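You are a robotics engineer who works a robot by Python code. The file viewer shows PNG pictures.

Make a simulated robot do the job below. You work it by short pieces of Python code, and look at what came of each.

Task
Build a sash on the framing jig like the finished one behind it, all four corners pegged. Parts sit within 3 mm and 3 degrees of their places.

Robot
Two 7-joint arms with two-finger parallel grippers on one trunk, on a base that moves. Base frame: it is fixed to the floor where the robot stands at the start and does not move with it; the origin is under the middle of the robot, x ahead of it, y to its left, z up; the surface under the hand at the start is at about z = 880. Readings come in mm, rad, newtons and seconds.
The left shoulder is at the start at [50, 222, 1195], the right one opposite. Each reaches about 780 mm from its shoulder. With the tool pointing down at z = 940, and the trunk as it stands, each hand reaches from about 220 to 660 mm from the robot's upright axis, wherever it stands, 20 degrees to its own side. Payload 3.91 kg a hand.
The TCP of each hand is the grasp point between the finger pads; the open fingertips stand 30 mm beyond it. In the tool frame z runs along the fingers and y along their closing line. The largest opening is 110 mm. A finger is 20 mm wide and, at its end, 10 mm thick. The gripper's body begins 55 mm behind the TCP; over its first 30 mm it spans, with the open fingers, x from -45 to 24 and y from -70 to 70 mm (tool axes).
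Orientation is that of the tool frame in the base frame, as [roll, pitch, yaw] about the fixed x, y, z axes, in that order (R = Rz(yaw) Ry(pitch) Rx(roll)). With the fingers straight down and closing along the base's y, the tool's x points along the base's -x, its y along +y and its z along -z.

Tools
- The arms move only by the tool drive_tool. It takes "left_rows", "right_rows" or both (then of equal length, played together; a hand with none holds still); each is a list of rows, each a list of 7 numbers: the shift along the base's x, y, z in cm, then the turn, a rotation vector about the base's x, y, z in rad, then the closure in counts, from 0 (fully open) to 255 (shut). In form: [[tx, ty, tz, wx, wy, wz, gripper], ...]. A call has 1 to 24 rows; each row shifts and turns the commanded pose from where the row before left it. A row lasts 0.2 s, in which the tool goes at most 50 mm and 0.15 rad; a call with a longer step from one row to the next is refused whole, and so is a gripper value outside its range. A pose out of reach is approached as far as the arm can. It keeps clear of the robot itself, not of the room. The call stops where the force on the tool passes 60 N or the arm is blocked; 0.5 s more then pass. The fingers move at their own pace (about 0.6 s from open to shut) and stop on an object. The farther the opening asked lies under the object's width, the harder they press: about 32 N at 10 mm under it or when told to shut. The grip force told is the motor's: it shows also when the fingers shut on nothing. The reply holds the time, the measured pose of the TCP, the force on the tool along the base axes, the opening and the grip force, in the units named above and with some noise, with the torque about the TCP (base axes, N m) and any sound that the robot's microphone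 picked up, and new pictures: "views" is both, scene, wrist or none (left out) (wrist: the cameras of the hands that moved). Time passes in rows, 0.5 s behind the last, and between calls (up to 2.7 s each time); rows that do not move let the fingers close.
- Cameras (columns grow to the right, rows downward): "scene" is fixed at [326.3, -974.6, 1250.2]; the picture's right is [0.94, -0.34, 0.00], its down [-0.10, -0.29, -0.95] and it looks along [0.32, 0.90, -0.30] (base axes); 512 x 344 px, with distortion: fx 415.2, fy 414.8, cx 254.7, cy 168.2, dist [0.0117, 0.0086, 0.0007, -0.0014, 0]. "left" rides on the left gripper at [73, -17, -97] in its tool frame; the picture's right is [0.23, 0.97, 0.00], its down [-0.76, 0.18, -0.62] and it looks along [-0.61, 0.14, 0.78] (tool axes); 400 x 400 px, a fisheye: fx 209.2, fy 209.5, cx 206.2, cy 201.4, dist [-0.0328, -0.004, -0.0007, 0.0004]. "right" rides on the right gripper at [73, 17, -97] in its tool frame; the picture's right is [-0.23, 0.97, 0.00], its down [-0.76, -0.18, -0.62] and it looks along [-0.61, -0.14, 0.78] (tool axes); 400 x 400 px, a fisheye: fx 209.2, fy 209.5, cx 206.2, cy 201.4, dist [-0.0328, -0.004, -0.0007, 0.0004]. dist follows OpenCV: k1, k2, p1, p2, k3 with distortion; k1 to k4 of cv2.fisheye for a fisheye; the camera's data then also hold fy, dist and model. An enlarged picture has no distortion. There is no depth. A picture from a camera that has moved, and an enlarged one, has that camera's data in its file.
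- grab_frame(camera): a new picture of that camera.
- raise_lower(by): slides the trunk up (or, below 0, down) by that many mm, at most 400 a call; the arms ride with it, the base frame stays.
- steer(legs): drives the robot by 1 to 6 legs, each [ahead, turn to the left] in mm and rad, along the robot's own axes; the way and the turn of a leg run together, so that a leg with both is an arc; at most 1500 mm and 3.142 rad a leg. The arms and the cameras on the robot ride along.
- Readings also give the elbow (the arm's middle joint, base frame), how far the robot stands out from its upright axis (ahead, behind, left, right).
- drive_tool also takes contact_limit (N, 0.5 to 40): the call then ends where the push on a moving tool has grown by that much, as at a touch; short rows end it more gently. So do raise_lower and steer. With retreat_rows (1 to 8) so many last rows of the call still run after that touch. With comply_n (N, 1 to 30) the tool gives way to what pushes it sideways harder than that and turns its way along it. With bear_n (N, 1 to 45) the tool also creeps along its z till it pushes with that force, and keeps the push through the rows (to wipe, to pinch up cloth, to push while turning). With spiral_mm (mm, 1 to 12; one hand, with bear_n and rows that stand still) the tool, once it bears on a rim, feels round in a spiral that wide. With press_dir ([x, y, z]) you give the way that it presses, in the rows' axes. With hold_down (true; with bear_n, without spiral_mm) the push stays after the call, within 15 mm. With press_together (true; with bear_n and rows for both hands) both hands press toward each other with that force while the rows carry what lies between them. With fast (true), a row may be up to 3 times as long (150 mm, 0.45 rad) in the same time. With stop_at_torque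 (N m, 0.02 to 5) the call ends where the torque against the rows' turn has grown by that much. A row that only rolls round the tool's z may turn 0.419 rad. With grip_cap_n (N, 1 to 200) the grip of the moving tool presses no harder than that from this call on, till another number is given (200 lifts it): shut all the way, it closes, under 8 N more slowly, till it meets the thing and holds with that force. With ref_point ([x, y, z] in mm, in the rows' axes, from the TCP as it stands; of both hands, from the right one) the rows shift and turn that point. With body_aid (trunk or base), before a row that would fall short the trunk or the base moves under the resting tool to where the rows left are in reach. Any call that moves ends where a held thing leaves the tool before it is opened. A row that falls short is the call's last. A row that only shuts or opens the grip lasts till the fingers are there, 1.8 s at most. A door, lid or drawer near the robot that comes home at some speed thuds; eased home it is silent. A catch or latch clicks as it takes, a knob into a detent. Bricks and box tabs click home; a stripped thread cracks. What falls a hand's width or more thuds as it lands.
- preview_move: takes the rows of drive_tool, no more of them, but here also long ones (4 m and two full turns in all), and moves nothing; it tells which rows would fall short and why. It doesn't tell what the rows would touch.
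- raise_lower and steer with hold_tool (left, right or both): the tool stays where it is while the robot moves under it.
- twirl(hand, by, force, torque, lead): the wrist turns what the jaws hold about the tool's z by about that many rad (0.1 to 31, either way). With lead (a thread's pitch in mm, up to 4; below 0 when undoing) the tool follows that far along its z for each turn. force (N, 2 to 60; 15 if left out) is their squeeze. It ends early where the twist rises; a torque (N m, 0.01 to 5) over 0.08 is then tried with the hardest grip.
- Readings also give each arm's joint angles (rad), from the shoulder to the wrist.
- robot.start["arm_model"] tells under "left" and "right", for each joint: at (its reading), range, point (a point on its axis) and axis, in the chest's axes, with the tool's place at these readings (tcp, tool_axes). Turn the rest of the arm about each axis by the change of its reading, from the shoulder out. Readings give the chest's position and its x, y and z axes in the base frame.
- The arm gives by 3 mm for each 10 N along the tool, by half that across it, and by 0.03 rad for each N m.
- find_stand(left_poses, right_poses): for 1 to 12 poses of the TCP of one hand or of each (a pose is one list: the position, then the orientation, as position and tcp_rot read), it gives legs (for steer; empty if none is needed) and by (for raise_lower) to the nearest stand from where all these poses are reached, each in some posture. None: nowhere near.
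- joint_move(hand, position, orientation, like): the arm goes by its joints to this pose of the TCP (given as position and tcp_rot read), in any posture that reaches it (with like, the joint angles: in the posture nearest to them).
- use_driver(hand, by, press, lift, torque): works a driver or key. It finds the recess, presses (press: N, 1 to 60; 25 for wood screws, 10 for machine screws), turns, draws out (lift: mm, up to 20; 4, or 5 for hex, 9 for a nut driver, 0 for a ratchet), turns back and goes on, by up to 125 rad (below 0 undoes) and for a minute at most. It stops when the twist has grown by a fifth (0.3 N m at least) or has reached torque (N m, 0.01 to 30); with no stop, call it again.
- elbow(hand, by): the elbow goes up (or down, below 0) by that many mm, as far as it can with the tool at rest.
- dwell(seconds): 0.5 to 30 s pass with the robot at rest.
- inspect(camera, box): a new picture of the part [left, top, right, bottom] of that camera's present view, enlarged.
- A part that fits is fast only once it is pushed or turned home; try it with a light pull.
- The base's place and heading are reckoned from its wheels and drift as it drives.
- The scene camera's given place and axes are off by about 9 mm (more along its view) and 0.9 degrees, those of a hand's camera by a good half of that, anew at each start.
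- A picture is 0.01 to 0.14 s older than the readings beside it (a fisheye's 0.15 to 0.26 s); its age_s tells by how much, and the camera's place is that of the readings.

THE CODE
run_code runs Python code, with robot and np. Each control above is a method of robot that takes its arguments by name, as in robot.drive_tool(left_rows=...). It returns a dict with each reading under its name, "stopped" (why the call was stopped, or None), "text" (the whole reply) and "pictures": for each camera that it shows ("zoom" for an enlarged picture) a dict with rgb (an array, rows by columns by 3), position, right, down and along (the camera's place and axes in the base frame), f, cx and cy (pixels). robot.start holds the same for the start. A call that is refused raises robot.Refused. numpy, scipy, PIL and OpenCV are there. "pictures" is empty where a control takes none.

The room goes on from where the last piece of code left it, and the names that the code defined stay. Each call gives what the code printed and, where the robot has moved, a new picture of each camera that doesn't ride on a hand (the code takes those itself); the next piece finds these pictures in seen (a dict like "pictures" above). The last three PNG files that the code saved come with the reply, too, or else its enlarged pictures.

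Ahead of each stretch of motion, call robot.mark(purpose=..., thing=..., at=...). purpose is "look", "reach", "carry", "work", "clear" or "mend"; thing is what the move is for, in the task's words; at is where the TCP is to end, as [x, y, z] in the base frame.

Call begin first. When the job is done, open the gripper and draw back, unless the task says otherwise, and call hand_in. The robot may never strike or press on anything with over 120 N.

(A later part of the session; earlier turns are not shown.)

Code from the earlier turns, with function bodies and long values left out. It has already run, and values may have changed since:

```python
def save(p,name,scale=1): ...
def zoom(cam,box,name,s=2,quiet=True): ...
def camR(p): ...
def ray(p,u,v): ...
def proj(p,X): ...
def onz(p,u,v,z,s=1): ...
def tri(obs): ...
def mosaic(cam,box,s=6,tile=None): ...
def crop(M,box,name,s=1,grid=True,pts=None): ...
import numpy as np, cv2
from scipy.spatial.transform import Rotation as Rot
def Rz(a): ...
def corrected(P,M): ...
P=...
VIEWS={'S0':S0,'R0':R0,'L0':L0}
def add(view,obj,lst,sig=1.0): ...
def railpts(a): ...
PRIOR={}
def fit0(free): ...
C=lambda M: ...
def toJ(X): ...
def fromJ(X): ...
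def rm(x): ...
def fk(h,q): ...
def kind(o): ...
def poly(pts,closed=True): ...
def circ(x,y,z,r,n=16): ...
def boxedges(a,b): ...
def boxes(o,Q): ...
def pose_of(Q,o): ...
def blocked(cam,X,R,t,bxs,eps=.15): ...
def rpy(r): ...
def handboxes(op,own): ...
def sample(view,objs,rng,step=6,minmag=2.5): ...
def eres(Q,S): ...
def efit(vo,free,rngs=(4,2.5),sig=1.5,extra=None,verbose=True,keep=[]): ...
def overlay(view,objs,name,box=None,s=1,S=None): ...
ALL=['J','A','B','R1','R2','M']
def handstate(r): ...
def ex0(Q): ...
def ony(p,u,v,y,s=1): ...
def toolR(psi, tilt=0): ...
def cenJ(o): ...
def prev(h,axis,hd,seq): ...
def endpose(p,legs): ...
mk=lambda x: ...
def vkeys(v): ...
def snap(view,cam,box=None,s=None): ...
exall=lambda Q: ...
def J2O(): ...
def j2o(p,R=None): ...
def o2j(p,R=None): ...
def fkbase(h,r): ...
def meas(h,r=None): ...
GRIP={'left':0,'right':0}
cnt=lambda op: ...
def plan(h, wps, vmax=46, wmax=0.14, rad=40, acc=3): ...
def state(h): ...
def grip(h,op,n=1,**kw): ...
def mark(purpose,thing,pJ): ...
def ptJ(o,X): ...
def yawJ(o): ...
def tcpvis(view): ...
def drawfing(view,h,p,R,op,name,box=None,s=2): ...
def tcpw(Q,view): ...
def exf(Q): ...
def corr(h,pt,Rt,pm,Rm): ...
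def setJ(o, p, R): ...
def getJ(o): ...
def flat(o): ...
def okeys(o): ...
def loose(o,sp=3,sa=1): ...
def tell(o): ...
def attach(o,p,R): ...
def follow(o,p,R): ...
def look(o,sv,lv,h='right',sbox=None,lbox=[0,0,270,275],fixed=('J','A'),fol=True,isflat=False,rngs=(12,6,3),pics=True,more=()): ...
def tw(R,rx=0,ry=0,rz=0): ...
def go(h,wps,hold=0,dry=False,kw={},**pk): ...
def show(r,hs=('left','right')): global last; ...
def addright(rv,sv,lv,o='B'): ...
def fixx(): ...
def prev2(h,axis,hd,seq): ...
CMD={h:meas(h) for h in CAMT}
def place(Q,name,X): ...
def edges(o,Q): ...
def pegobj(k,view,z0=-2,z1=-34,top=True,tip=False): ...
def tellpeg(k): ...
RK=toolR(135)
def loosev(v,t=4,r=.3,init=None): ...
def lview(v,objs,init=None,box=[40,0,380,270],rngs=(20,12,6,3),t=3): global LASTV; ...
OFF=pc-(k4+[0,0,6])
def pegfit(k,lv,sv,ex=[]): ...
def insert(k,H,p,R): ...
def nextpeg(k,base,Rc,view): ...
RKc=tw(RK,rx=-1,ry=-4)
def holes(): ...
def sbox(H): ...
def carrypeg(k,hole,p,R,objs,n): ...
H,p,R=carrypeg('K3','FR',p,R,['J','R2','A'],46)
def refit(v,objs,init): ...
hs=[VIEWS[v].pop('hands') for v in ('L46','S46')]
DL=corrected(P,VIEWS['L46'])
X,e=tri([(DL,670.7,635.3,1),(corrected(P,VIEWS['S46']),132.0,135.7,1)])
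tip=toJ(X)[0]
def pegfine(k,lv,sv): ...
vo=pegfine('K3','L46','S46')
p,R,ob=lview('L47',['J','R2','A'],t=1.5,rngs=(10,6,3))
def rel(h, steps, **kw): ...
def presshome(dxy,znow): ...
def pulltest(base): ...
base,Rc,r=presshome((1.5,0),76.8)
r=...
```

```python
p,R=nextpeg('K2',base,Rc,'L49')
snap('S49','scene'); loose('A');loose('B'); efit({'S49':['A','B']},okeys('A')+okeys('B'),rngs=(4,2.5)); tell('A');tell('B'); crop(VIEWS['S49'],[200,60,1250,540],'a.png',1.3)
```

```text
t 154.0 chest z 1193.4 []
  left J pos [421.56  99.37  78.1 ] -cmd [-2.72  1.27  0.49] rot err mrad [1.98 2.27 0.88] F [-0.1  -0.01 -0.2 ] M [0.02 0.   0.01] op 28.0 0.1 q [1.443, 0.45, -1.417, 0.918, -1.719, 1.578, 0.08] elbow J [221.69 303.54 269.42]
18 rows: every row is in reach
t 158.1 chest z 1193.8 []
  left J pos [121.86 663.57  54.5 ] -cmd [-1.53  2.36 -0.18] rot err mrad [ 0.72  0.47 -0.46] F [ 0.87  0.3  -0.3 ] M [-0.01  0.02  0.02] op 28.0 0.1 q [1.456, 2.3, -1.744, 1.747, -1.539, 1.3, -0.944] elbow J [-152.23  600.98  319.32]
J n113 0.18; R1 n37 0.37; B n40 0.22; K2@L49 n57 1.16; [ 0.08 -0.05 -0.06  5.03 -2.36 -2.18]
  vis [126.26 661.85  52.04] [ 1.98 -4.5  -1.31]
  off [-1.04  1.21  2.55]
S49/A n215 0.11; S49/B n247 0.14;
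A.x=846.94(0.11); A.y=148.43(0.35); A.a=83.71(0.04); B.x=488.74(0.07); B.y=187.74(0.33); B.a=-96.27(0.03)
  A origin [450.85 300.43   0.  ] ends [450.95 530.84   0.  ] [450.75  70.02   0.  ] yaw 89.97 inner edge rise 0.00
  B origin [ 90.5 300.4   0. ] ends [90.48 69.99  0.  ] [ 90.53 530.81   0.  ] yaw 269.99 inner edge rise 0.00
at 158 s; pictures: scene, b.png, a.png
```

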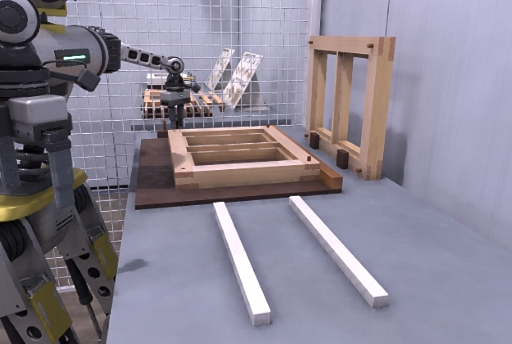

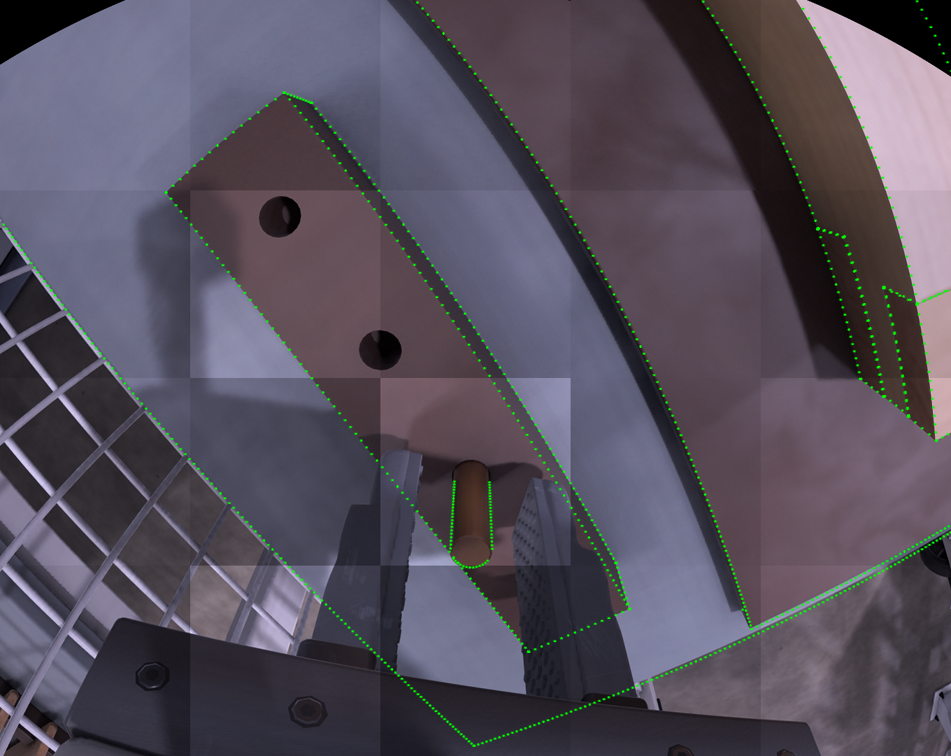

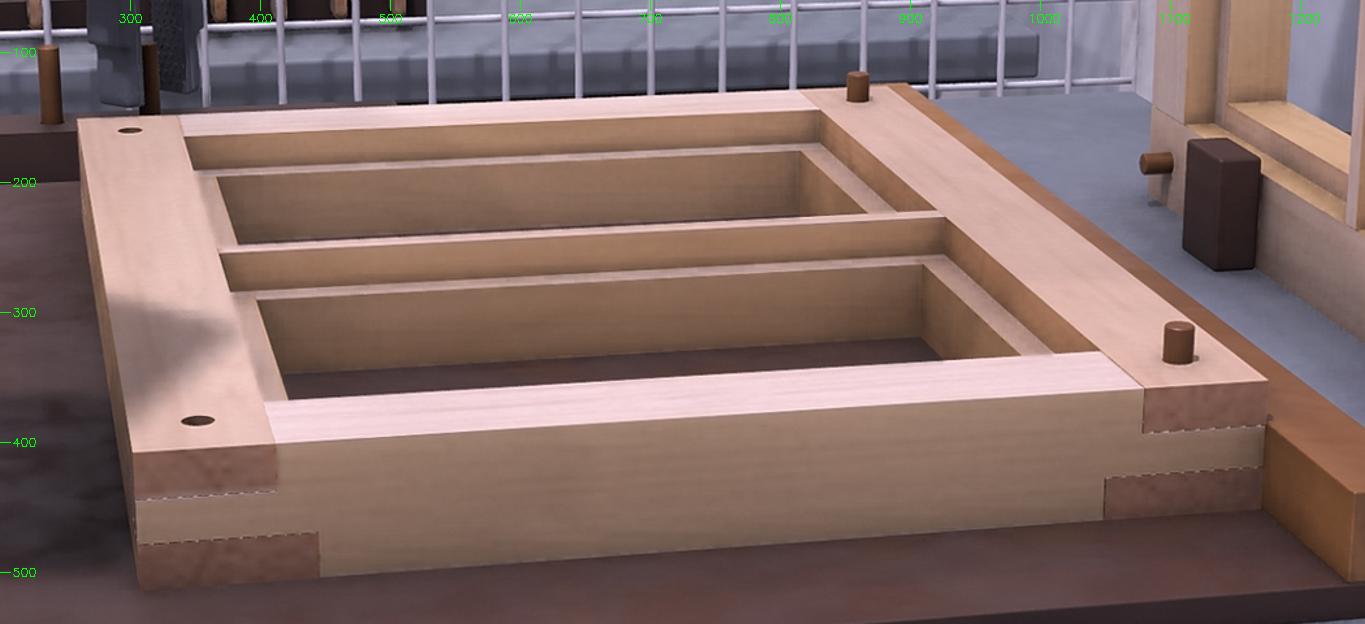

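```python
def carrypeg(k,hole,p,R,objs,n,extra=[0,0,0]):
    r=grip('left',0); attach(k,p,R); H=holes()[hole]; pc,Rc=o2j(*CMD['left']); Rt=tw(RK,rx=-2,ry=-2)
    w=[(pc+[0,0,80],Rc,None),(H+OFF+extra+[0,0,92],Rt,None),(H+OFF+extra+[0,0,75],Rt,None)]
    if hole=='NR': w.insert(1,(np.array([200,310,136.]),Rc,None))
    assert 6<r['left_opening']<11 and go('left',w,dry=True,rad=20)
    mark('carry','peg',H+[0,0,62]); r=go('left',w,vmax=44,acc=3,rad=20,hold=2); assert not r['stopped']
    p,R,ob=lview('L%d'%n,objs,t=2); follow(k,p,R); snap('S%d'%n,'scene',sbox(H))
    vo=pegfit(k,'L%d'%n,'S%d'%n); print('  hole',H)
    overlay('L%d'%n,vo['L%d'%n]+ob,'a.png',[450,400,950,850],2); overlay('S%d'%n,vo['S%d'%n]+objs[-1:],'b.png',None,4)
    return H,p,R
H,p,R=carrypeg('K2','NR',p,R,['J','R2','B'],50)
```

```text
t 158.6 chest z 1193.8 []
  left J pos [121.87 663.47  54.6 ] -cmd [-1.51  2.27 -0.08] rot err mrad [ 0.68  0.49 -0.58] F [ 0.22 -0.05 -0.27] M [0.02 0.04 0.02] op 8.7 32.1 q [1.456, 2.3, -1.742, 1.747, -1.539, 1.3, -0.944] elbow J [-152.23  600.98  319.32]
17 rows: every row is in reach
t 162.7 chest z 1190.0 []
  left J pos [103.61  97.55 119.28] -cmd [-3.94 -0.12  1.07] rot err mrad [ 1.07 -1.89  0.08] F [ 0.05 -0.19 -0.22] M [-0.02 -0.02  0.01] op 8.7 31.9 q [1.459, 0.632, -1.412, 2.283, -1.583, 1.702, 1.264] elbow J [220.45 357.95 271.92]
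J n24 0.51; R2 n100 0.34; B n142 0.35; [ 0.31  0.07 -0.09  8.07 -5.35 -0.59]
  vis [112.39  93.9  118.63] [ 4.45 -2.77 -0.8 ]
L50/K2@L50 n33 0.30; S50/K2@S50 n37 0.33;
K2.x=487.97(0.11); K2.y=-20.18(0.13); K2.z=1006.95(0.14); K2.rx=0.67(0.16); K2.ry=-0.38(0.13)
  K2 top [112.43  93.65 114.87] tip [112.8   94.31  58.58] lean mrad [ -6.55 -11.74]
  hole [111.47  97.09  44.01]
at 163 s; pictures: scene, a.png, b.png
```

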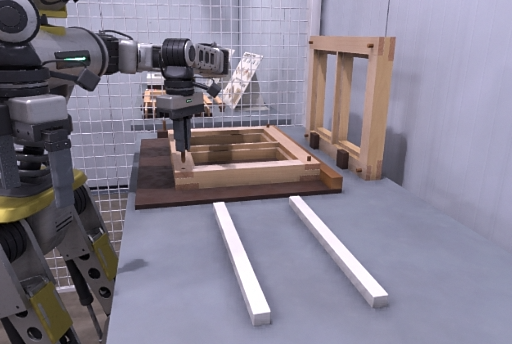

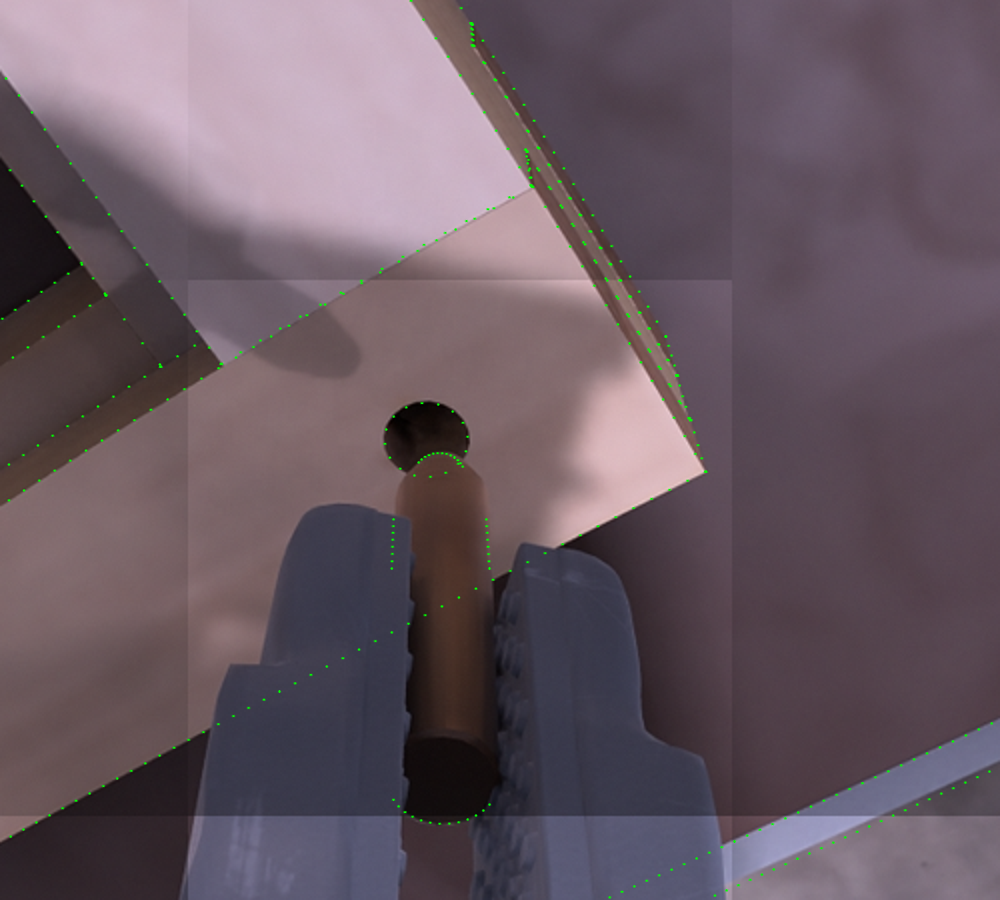

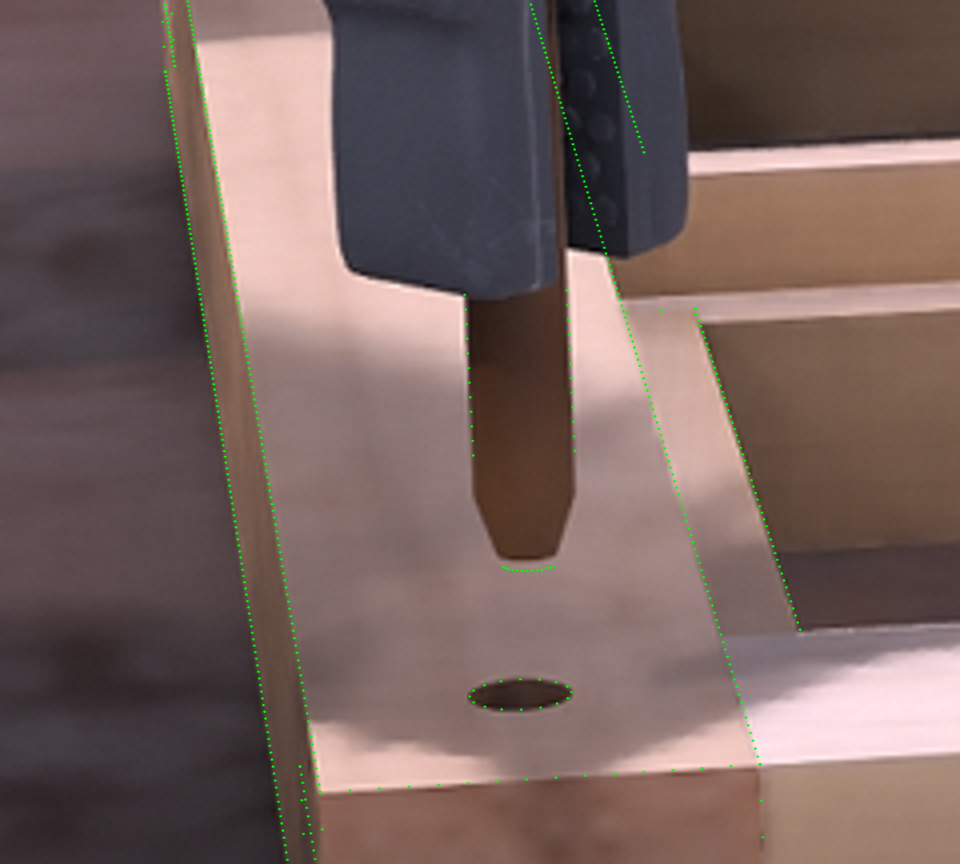

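```python
def approach(k,H,p,R,objs,n,gain=.5):
    top,Rp=getJ(k); attach(k,p,R); ax=Rp[:,2]; dR=Rot.from_rotvec(np.cross(ax,[0,0,1])*gain).as_matrix()
    tip=p+dR@(top-ax*P['pl']-p); d=H-tip; pc,Rc=o2j(*CMD['left'])
    go('left',[(pc+[d[0],d[1],d[2]+3.5],dR@Rc,None)],vmax=5,acc=1,hold=1)
    p,R,ob=lview('L%d'%n,objs,t=1.5,rngs=(12,6,3)); follow(k,p,R); snap('S%d'%n,'scene',sbox(H))
    vo=pegfit(k,'L%d'%n,'S%d'%n); print('  hole',H)
    overlay('L%d'%n,vo['L%d'%n]+ob,'a.png',[560,540,800,830],2.5); overlay('S%d'%n,vo['S%d'%n]+objs[-1:],'b.png',None,3)
    return p,R
p,R=approach('K2',H,p,R,['J','R2','B'],51)
```

```text
t 163.8 chest z 1190.0 []
  left J pos [104.1  102.15 109.57] -cmd [-2.33  1.34  2.42] rot err mrad [ 1.08 -1.96  0.7 ] F [0.84 0.6  0.3 ] M [ 0.01  0.01 -0.02] op 8.7 32.1 q [1.431, 0.656, -1.429, 2.302, -1.62, 1.681, 1.255] elbow J [214.06 367.29 265.12]
J n17 0.52; R2 n92 0.19; B n120 0.41; [ 0.18  0.15 -0.11  9.22 -4.32 -2.27]
  vis [112.58  99.15 107.93] [-4.64  1.11 -0.88]
L51/K2@L51 n33 1.05; S51/K2@S51 n37 0.16;
K2.x=488.48(0.11); K2.y=-15.34(0.10); K2.z=996.42(0.09); K2.rx=0.98(0.16); K2.ry=-0.02(0.18)
  K2 top [112.41  98.51 104.34] tip [112.43  99.47  48.05] lean mrad [ -0.36 -17.07]
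  hole [111.47  97.09  44.01]
at 164 s; pictures: scene, a.png, b.png
```

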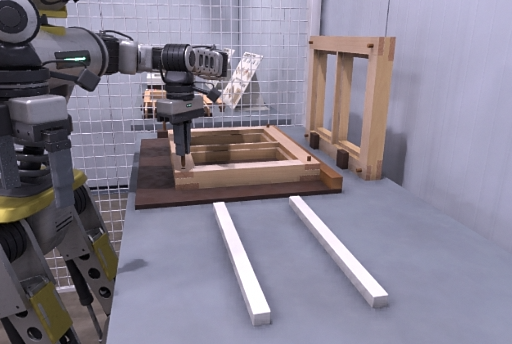

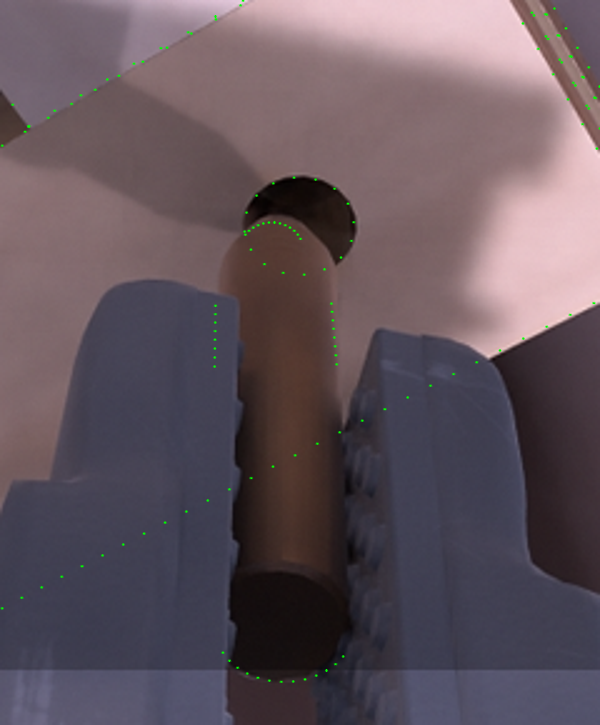

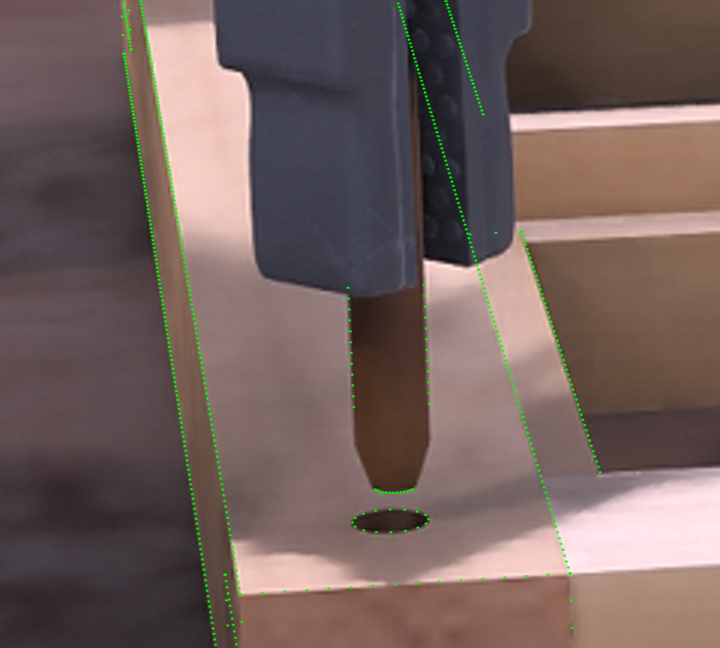

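```python
pc,Rc=o2j(*CMD['left']); mark('work','peg',[H[0],H[1],77])
r=go('left',[(pc+[-.8,-1.7,-2.5],Rc,None),(pc+[-.8,-1.7,-30],Rc,None)],vmax=4,acc=1,rad=.3,hold=1,kw=dict(contact_limit=14))
snap('S52','scene',sbox(H)); overlay('S52',['B'],'a.png',None,3)
p,R,ob=lview('L52',['J','R2','B'],t=1.5,rngs=(10,6,3)); overlay('L52',ob,'b.png',[450,400,950,850],1.5)
```

```text
t 165.8 chest z 1189.9 []
  left J pos [102.43 100.82  77.67] -cmd [-3.2   1.71  0.53] rot err mrad [ 1.14 -1.74  0.53] F [0.09 0.11 0.2 ] M [ 0.01 -0.02 -0.01] op 8.7 32.0 q [1.367, 0.654, -1.491, 2.293, -1.726, 1.639, 1.246] elbow J [213.35 366.4  249.42]
J n22 0.61; R2 n88 0.39; B n106 0.27; [ 0.27  0.07 -0.13  7.84 -5.35 -0.67]
  vis [110.72  97.31  77.07] [-2.8   0.31 -1.55]
at 166 s; pictures: scene, a.png, b.png
```

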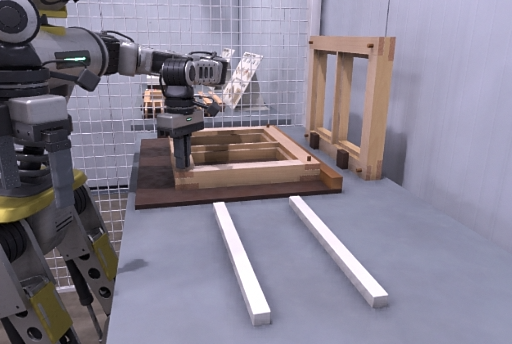

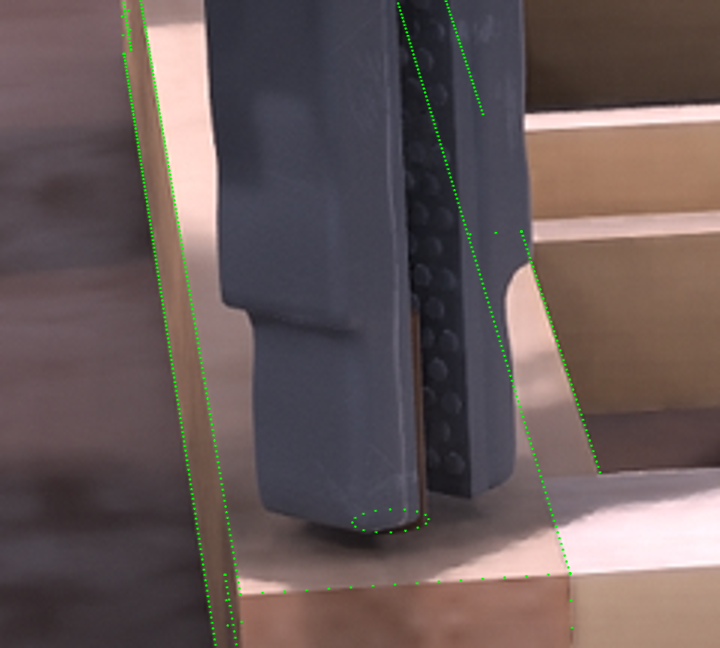

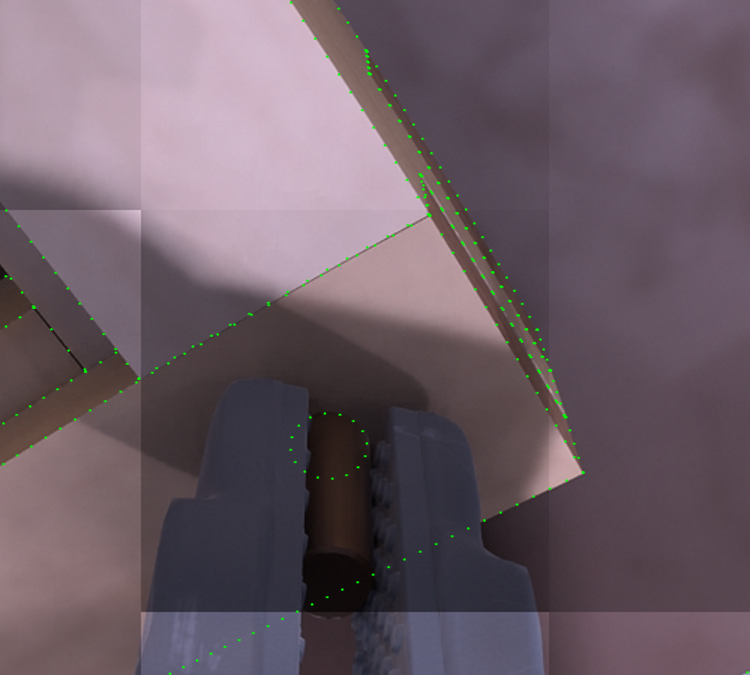

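```python
base,Rc,r=presshome((.5,-.3),77)
if 'snap' in r['text']: r=pulltest(base)
snap('S53','scene',sbox(H)); overlay('S53',['B'],'a.png',None,3)
```

```text
t 167.8 chest z 1190.0 []
  left J pos [103.57  99.94 104.59] -cmd [-2.55  1.13  0.45] rot err mrad [ 2.84  2.53 -0.91] F [ 0.06 -0.    0.26] M [-0.    0.02  0.02] op 0.1 25.0 q [1.415, 0.649, -1.433, 2.292, -1.634, 1.679, 1.251] elbow J [216.45 363.93 258.12]
t 170.2 chest z 1189.0 ['heard: snap']
  left J pos [103.5   99.53  85.37] -cmd [-2.33  0.72 10.22] rot err mrad [-2.9  -2.62 -1.35] F [-0.92  1.02 28.49] M [0.06 0.08 0.01] op 0.1 25.3 q [1.375, 0.654, -1.466, 2.288, -1.703, 1.651, 1.239] elbow J [212.34 368.2  248.82]
t 172.8 chest z 1189.9 []
  left J pos [104.52 100.66  78.42] -cmd [-1.61  1.85 -1.03] rot err mrad [9.07 4.05 0.68] F [ 0.08  0.27 -3.97] M [-0.07 -0.02  0.  ] op 8.6 31.8 q [1.361, 0.653, -1.48, 2.283, -1.717, 1.649, 1.237] elbow J [211.62 366.61 246.72]
at 173 s; pictures: scene, a.png
```

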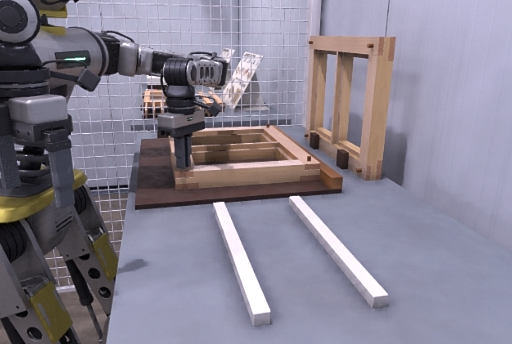

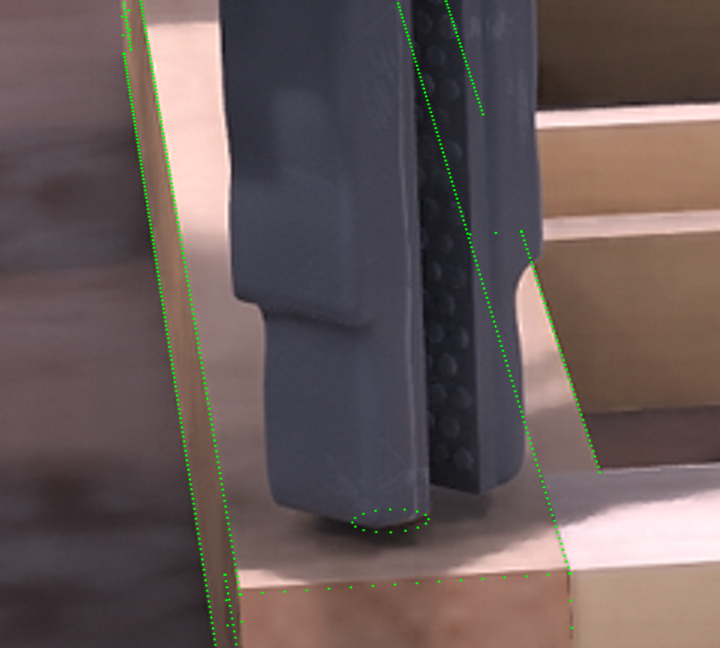

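```python
mark('clear','peg',H+[0,0,68])
go('left',[(base+[0,0,77.3],Rc,28)],vmax=3,acc=1,hold=1)
kp=getJ('K1')[0]; o1=OFF+[.8,-.8,2]
w=[(base+[0,0,114],Rc,30),([185,310,114],Rc,30),(kp+o1+[0,0,62],RKc,30),(kp+o1+[0,0,6],RKc,28)]
if go('left',w,dry=True,rad=20):
    mark('reach','peg',kp+[0,0,6]); go('left',w,rad=20,hold=1)
    p,R,ob=lview('L54',['J','R1','B','K1'],init='L49'); print('  off',p-kp); overlay('L54',ob,'b.png',None,.7)
    snap('S54','scene'); loose('A');loose('B'); efit({'S54':['A','B']},okeys('A')+okeys('B'),rngs=(4,2.5)); tell('A');tell('B'); crop(VIEWS['S54'],[150,60,1250,540],'a.png',1.2)
```

```text
t 173.4 chest z 1190.0 []
  left J pos [104.91 100.29  78.51] -cmd [-1.22  1.48  1.06] rot err mrad [8.04 3.03 0.81] F [-0.75  0.42  0.3 ] M [-0.02 -0.01 -0.01] op 28.6 0.0 q [1.361, 0.653, -1.48, 2.281, -1.717, 1.648, 1.236] elbow J [211.62 366.61 246.72]
17 rows: every row is in reach
t 177.3 chest z 1194.1 []
  left J pos [ 78.91 662.55  57.27] -cmd [-0.29  2.16  0.11] rot err mrad [ 3.55  4.08 -1.3 ] F [ 0.14 -0.39  0.3 ] M [-0.03  0.02 -0.01] op 28.6 0.0 q [1.466, 2.44, -1.749, 1.84, -1.562, 1.312, -0.988] elbow J [-188.68  586.98  322.82]
J n119 0.23; R1 n27 0.37; B n44 0.35; K1@L54 n57 0.72; [-0.04 -0.   -0.06  5.04 -2.18 -1.71]
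  vis [ 84.09 661.48  56.02] [ 3.28 -0.3  -1.97]
  off [1.78 0.86 6.05]
S54/A n214 0.10; S54/B n242 0.12;
A.x=846.94(0.11); A.y=148.45(0.35); A.a=83.71(0.04); B.x=488.76(0.07); B.y=187.95(0.31); B.a=-96.28(0.03)
  A origin [450.85 300.44   0.  ] ends [450.95 530.85   0.  ] [450.75  70.03   0.  ] yaw 89.98 inner edge rise 0.00
  B origin [ 90.5  300.62   0.  ] ends [90.46 70.21  0.  ] [ 90.54 531.03   0.  ] yaw 269.99 inner edge rise 0.00
at 177 s; pictures: scene, b.png, a.png
```

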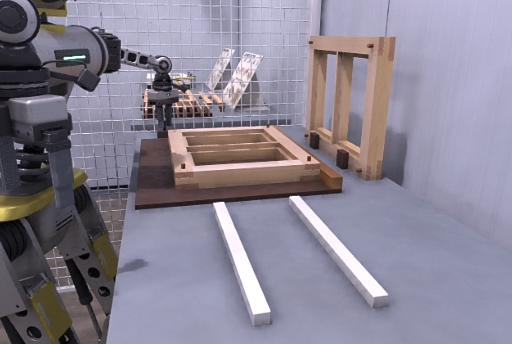

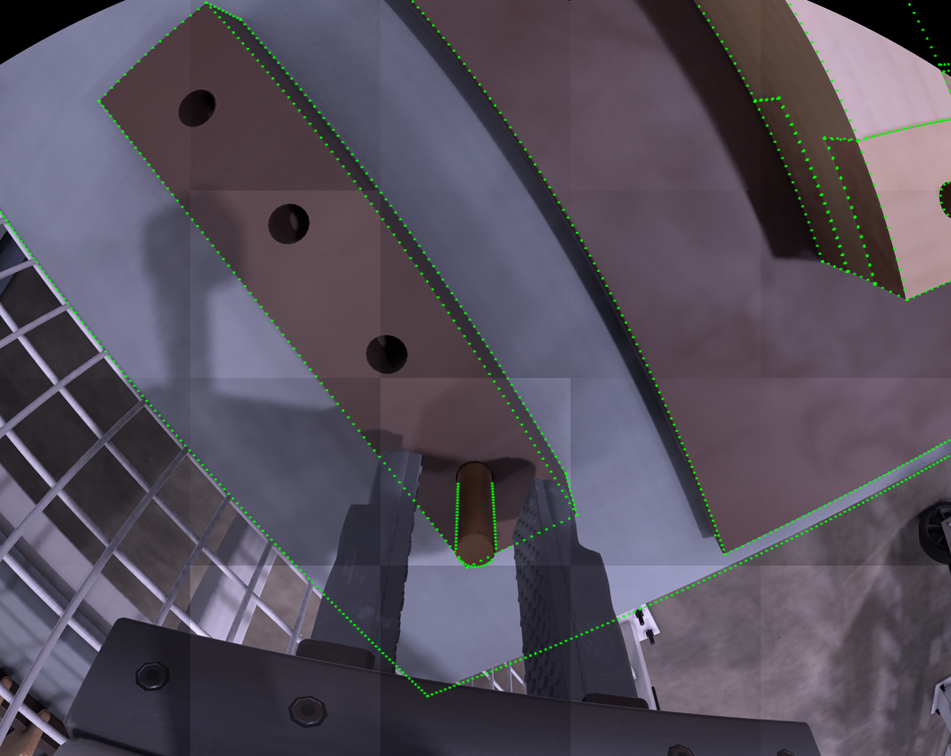

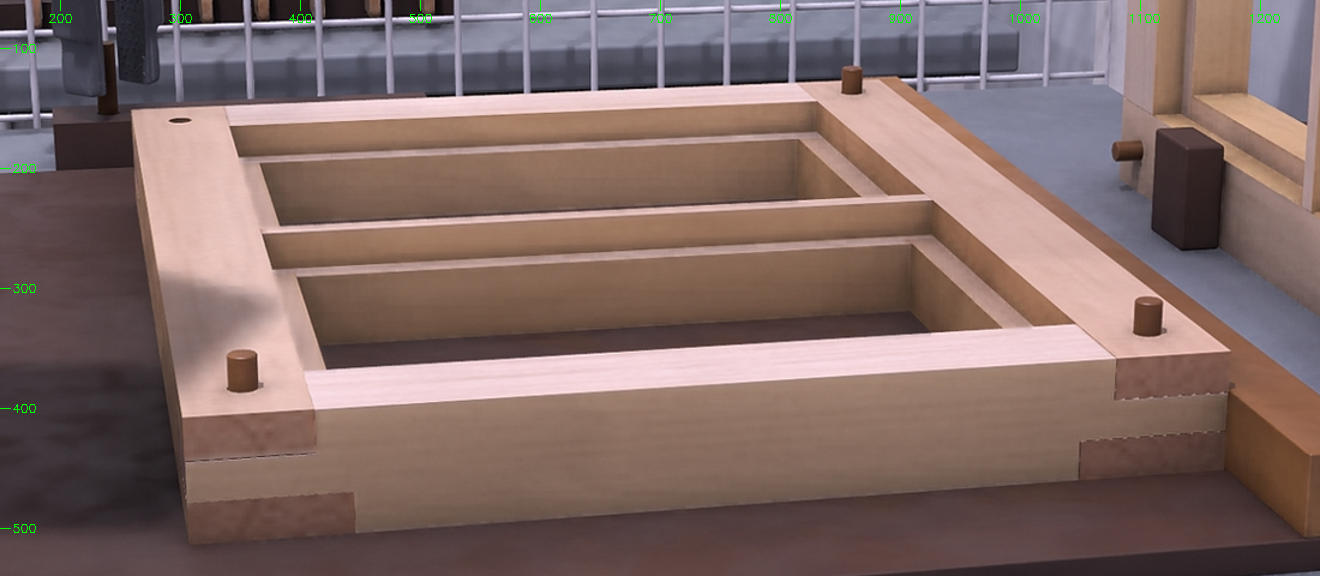

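```python
rel('left',[(-1.3,-.9,0,17)]); p=p+[-1.5,-.9,0]
H,p,R=carrypeg('K1','NL',p,R,['J','R1','B'],55,extra=[0,0,-4])
```

```text
t 178.1 chest z 1194.1 []
  left J pos [ 77.27 661.48  57.21] -cmd [-0.63  1.99  0.04] rot err mrad [ 4.16  3.15 -1.19] F [ 0.03 -0.3   0.  ] M [-0.05 -0.05 -0.04] op 16.4 0.1 q [1.466, 2.447, -1.751, 1.848, -1.564, 1.311, -0.986] elbow J [-194.76  584.68  319.62]
t 178.7 chest z 1194.1 []
  left J pos [ 77.21 661.52  57.21] -cmd [-0.69  2.03  0.04] rot err mrad [ 4.13  3.2  -1.2 ] F [-0.38  0.17  0.01] M [ 0.01 -0.02  0.03] op 8.4 31.9 q [1.464, 2.447, -1.751, 1.848, -1.564, 1.311, -0.986] elbow J [-194.76  584.68  319.62]
8 rows: every row is in reach
t 180.8 chest z 1192.9 []
  left J pos [105.19 503.97 114.36] -cmd [-2.42 -0.53  0.15] rot err mrad [ 5.19  1.33 -0.85] F [ 0.32 -0.25 -0.52] M [0.   0.   0.03] op 8.4 31.8 q [1.349, 2.368, -1.471, 2.346, -1.501, 1.419, -0.4] elbow J [-168.52  591.98  347.52]
J n146 0.25; R1 n94 0.27; B n107 0.20; [ 0.12 -0.03 -0.1   6.74 -3.71 -0.15]
  vis [111.81 501.8  113.48] [ 5.9  -0.46 -1.83]
L55/K1@L55 n30 0.24; S55/K1@S55 n37 0.28;
K1.x=531.18(0.11); K1.y=386.79(0.14); K1.z=999.17(0.11); K1.rx=-0.17(0.17); K1.ry=-0.47(0.13)
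  K1 top [110.97 502.9  107.09] tip [111.43 502.73  50.8 ] lean mrad [-8.2   2.99]
  hole [111.53 503.92  44.01]
at 181 s; pictures: scene, a.png, b.png
```

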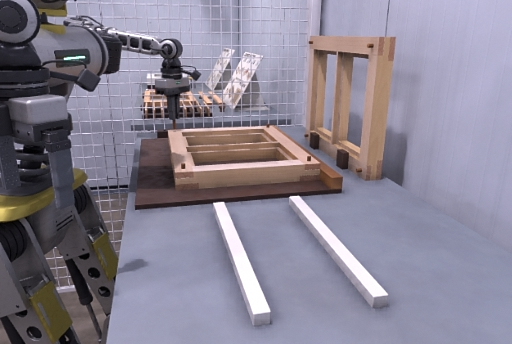

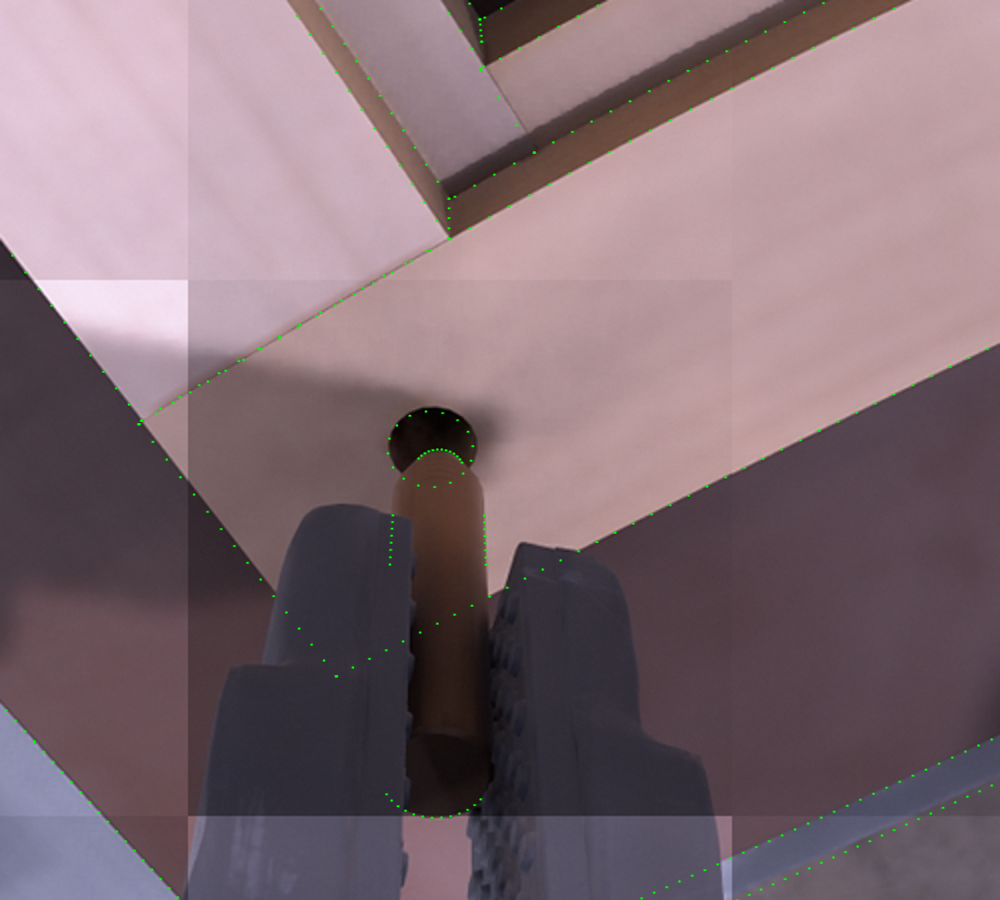

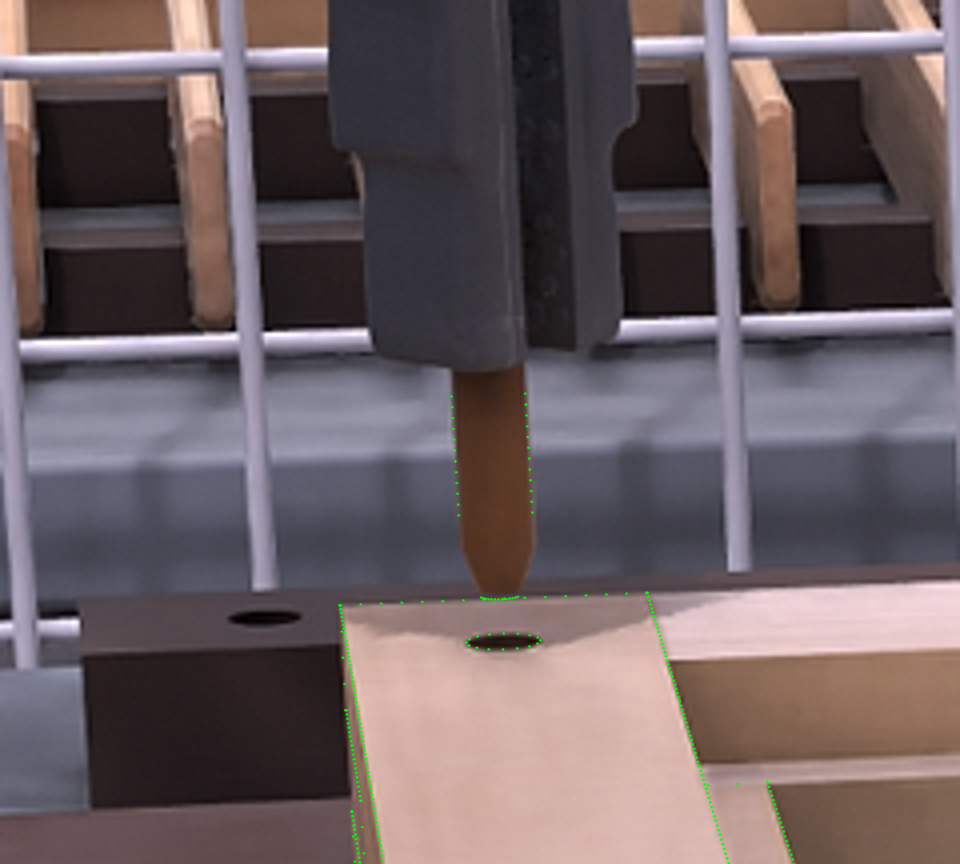

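```python
pc,Rc=o2j(*CMD['left']); mark('work','peg',[H[0],H[1],77]); Rc=tw(Rc,ry=4)
r=go('left',[(pc+[.4,.3,-4],Rc,None),(pc+[.4,.3,-36.3],Rc,None)],vmax=4,acc=1,rad=.3,hold=1,kw=dict(contact_limit=14))
snap('S56','scene',sbox(H)); overlay('S56',['B'],'a.png',None,3)
p,R,ob=lview('L56',['J','R1','B'],t=1.5,rngs=(10,6,3)); overlay('L56',ob,'b.png',[450,400,950,850],1.5)
```

```text
t 183.2 chest z 1193.0 []
  left J pos [106.15 504.97  79.38] -cmd [-1.86  0.18  1.47] rot err mrad [ 7.85 -0.77 -0.94] F [-1.81 -0.    0.4 ] M [-0.    0.11  0.02] op 8.4 32.4 q [1.328, 2.334, -1.604, 2.334, -1.597, 1.309, -0.379] elbow J [-155.09  595.12  346.02]
J n111 0.27; R1 n82 0.29; B n88 0.19; [ 0.02 -0.13 -0.11  4.87 -3.79  0.21]
  vis [112.29 502.72  79.53] [ 6.18 -0.83 -2.2 ]
at 183 s; pictures: scene, a.png, b.png
```

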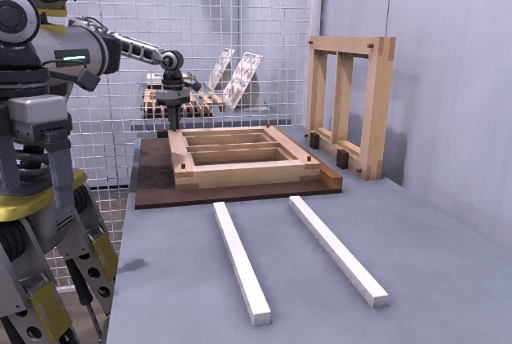

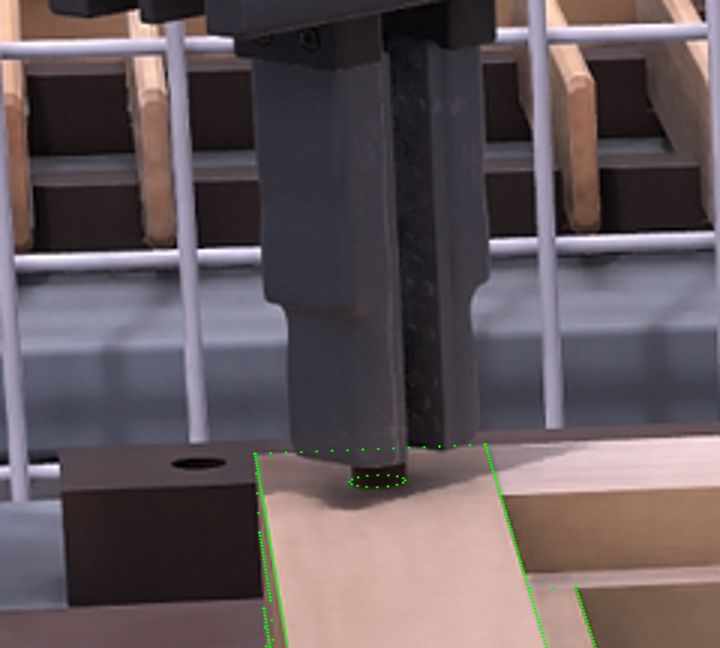

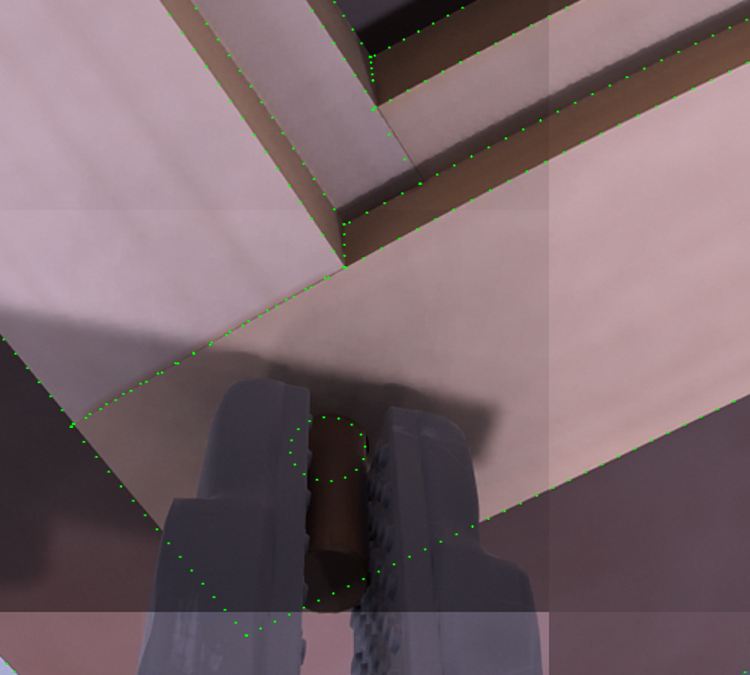

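```python
base,Rc,r=presshome((-1.1,.2),78.3)
if 'snap' in r['text']: r=pulltest(base)
snap('S57','scene',sbox(H)); overlay('S57',['B'],'a.png',None,3)
```

```text
t 185.1 chest z 1194.8 []
  left J pos [104.68 506.38 103.72] -cmd [-2.24  1.38  0.11] rot err mrad [ 5.82  0.3  -1.01] F [-0.03  0.12  0.07] M [0.01 0.   0.02] op 0.1 21.3 q [1.361, 2.361, -1.527, 2.339, -1.539, 1.398, -0.401] elbow J [-167.79  593.57  343.72]
t 187.5 chest z 1194.2 ['heard: snap']
  left J pos [104.91 506.08  85.46] -cmd [-1.71  1.08 10.85] rot err mrad [13.59 -3.51 -1.86] F [-2.07  1.21 30.07] M [ 0.05  0.09 -0.02] op 0.1 21.8 q [1.346, 2.339, -1.6, 2.334, -1.599, 1.328, -0.386] elbow J [-160.75  598.    344.32]
t 190.1 chest z 1195.0 []
  left J pos [104.87 507.36  77.76] -cmd [-2.04  2.36 -1.15] rot err mrad [ 5.53  3.33 -0.98] F [-2.65  0.19 -4.42] M [-0.    0.04 -0.04] op 8.2 31.6 q [1.337, 2.334, -1.623, 2.328, -1.606, 1.306, -0.386] elbow J [-156.22  594.48  344.12]
at 190 s; pictures: scene, a.png
```

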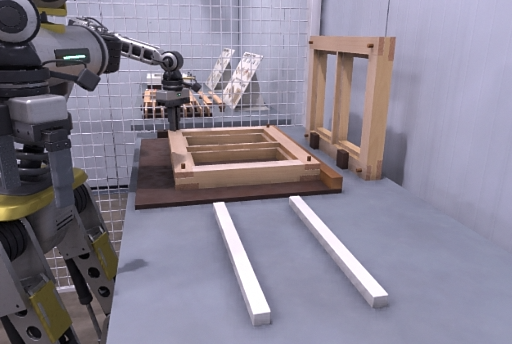

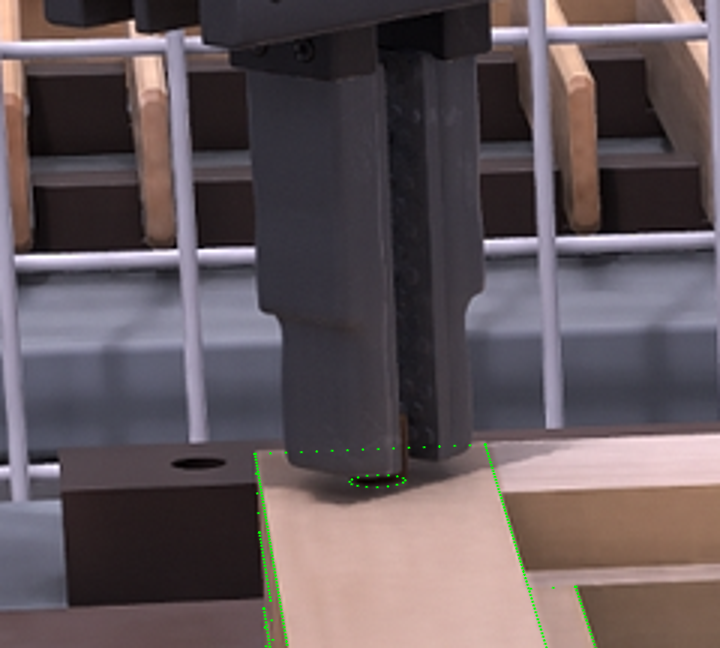

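```python
mark('clear','sash',[115,520,290])
go('left',[(base+[0,0,77.3],Rc,34)],vmax=3,acc=1,hold=1)
w=[(base+[0,0,120],Rc,70),([112,520,290],Rc,110)]
if go('left',w,dry=True): go('left',w,hold=1)
p,R,ob=lview('L58',['J','A','B'],box=[0,0,400,280])
snap('S58','scene',[125,25,405,335])
ks=[]
for o in ALL[1:]: loose(o); ks+=[k for k in okeys(o)]
efit({'S58':ALL,'L58':ALL},ks+vkeys('L58'),rngs=(4,2.5),verbose=False)
for o in ALL[1:]: tell(o)
Hs=holes()
for k,hn in [('K4','FL'),('K3','FR'),('K2','NR'),('K1','NL')]:
    setJ(k,Hs[hn]+[0,0,12],np.eye(3)); loose(k,2,1)
    efit({'S58':[pegobj(k,'S58',z1=-10)]},[k+'.z'],rngs=(5,3),verbose=False); print(hn,'proud',round(getJ(k)[0][2]-P['T'],2))
crop(VIEWS['S58'],[0,0,1680,1860],'a.png',.7); crop(VIEWS['L58'],[0,0,1600,1120],'b.png',.8); crop(VIEWS['S58'],[230,560,1250,1020],'c.png',1.4)
```

```text
t 190.6 chest z 1195.2 []
  left J pos [107.39 506.75  76.59] -cmd [ 0.48  1.75 -0.32] rot err mrad [ 5.14  3.01 -2.15] F [-0.26 -0.33  0.1 ] M [ 0.02 -0.03  0.02] op 34.4 0.0 q [1.335, 2.328, -1.625, 2.325, -1.607, 1.302, -0.384] elbow J [-154.43  594.69  345.62]
7 rows: every row is in reach
t 192.4 chest z 1192.4 []
  left J pos [110.65 522.41 290.16] -cmd [-1.35  2.41  0.16] rot err mrad [ 4.16 -2.08 -2.7 ] F [-0.29  0.77 -0.4 ] M [ 0.   -0.03  0.01] op 110.0 0.1 q [1.194, 2.354, -0.784, 2.07, -1.077, 1.868, -0.485] elbow J [-157.5   585.38  385.72]
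J n220 0.20; B n143 0.29; [ 0.02 -0.06 -0.    5.27 -3.43 -0.65]
  vis [116.38 519.22 289.25] [ 3.02 -0.66 -1.85]
  A origin [450.97 300.68   0.  ] ends [451.03 531.08   0.  ] [450.92  70.27   0.  ] yaw 89.99 inner edge rise 0.00
  B origin [ 90.36 300.76   0.  ] ends [90.26 70.35  0.  ] [ 90.46 531.17   0.  ] yaw 269.98 inner edge rise 0.00
  R1 origin [271.44 531.07   0.  ] ends [ 91.32 531.18   0.  ] [451.56 530.97   0.  ] yaw 179.97 inner edge rise 0.00
  R2 origin [270.52  70.12   0.  ] ends [450.64  70.47   0.  ] [90.4  69.77  0.  ] yaw 0.11 inner edge rise 0.00
  M origin [270.28 300.44   0.  ] ends [119.28 300.46   0.  ] [421.27 300.41   0.  ] yaw 179.99 inner edge rise 0.00
FL proud 12.27
FR proud 12.21
NR proud 12.22
NL proud 12.03
at 192 s; pictures: scene, a.png, b.png, c.png
```

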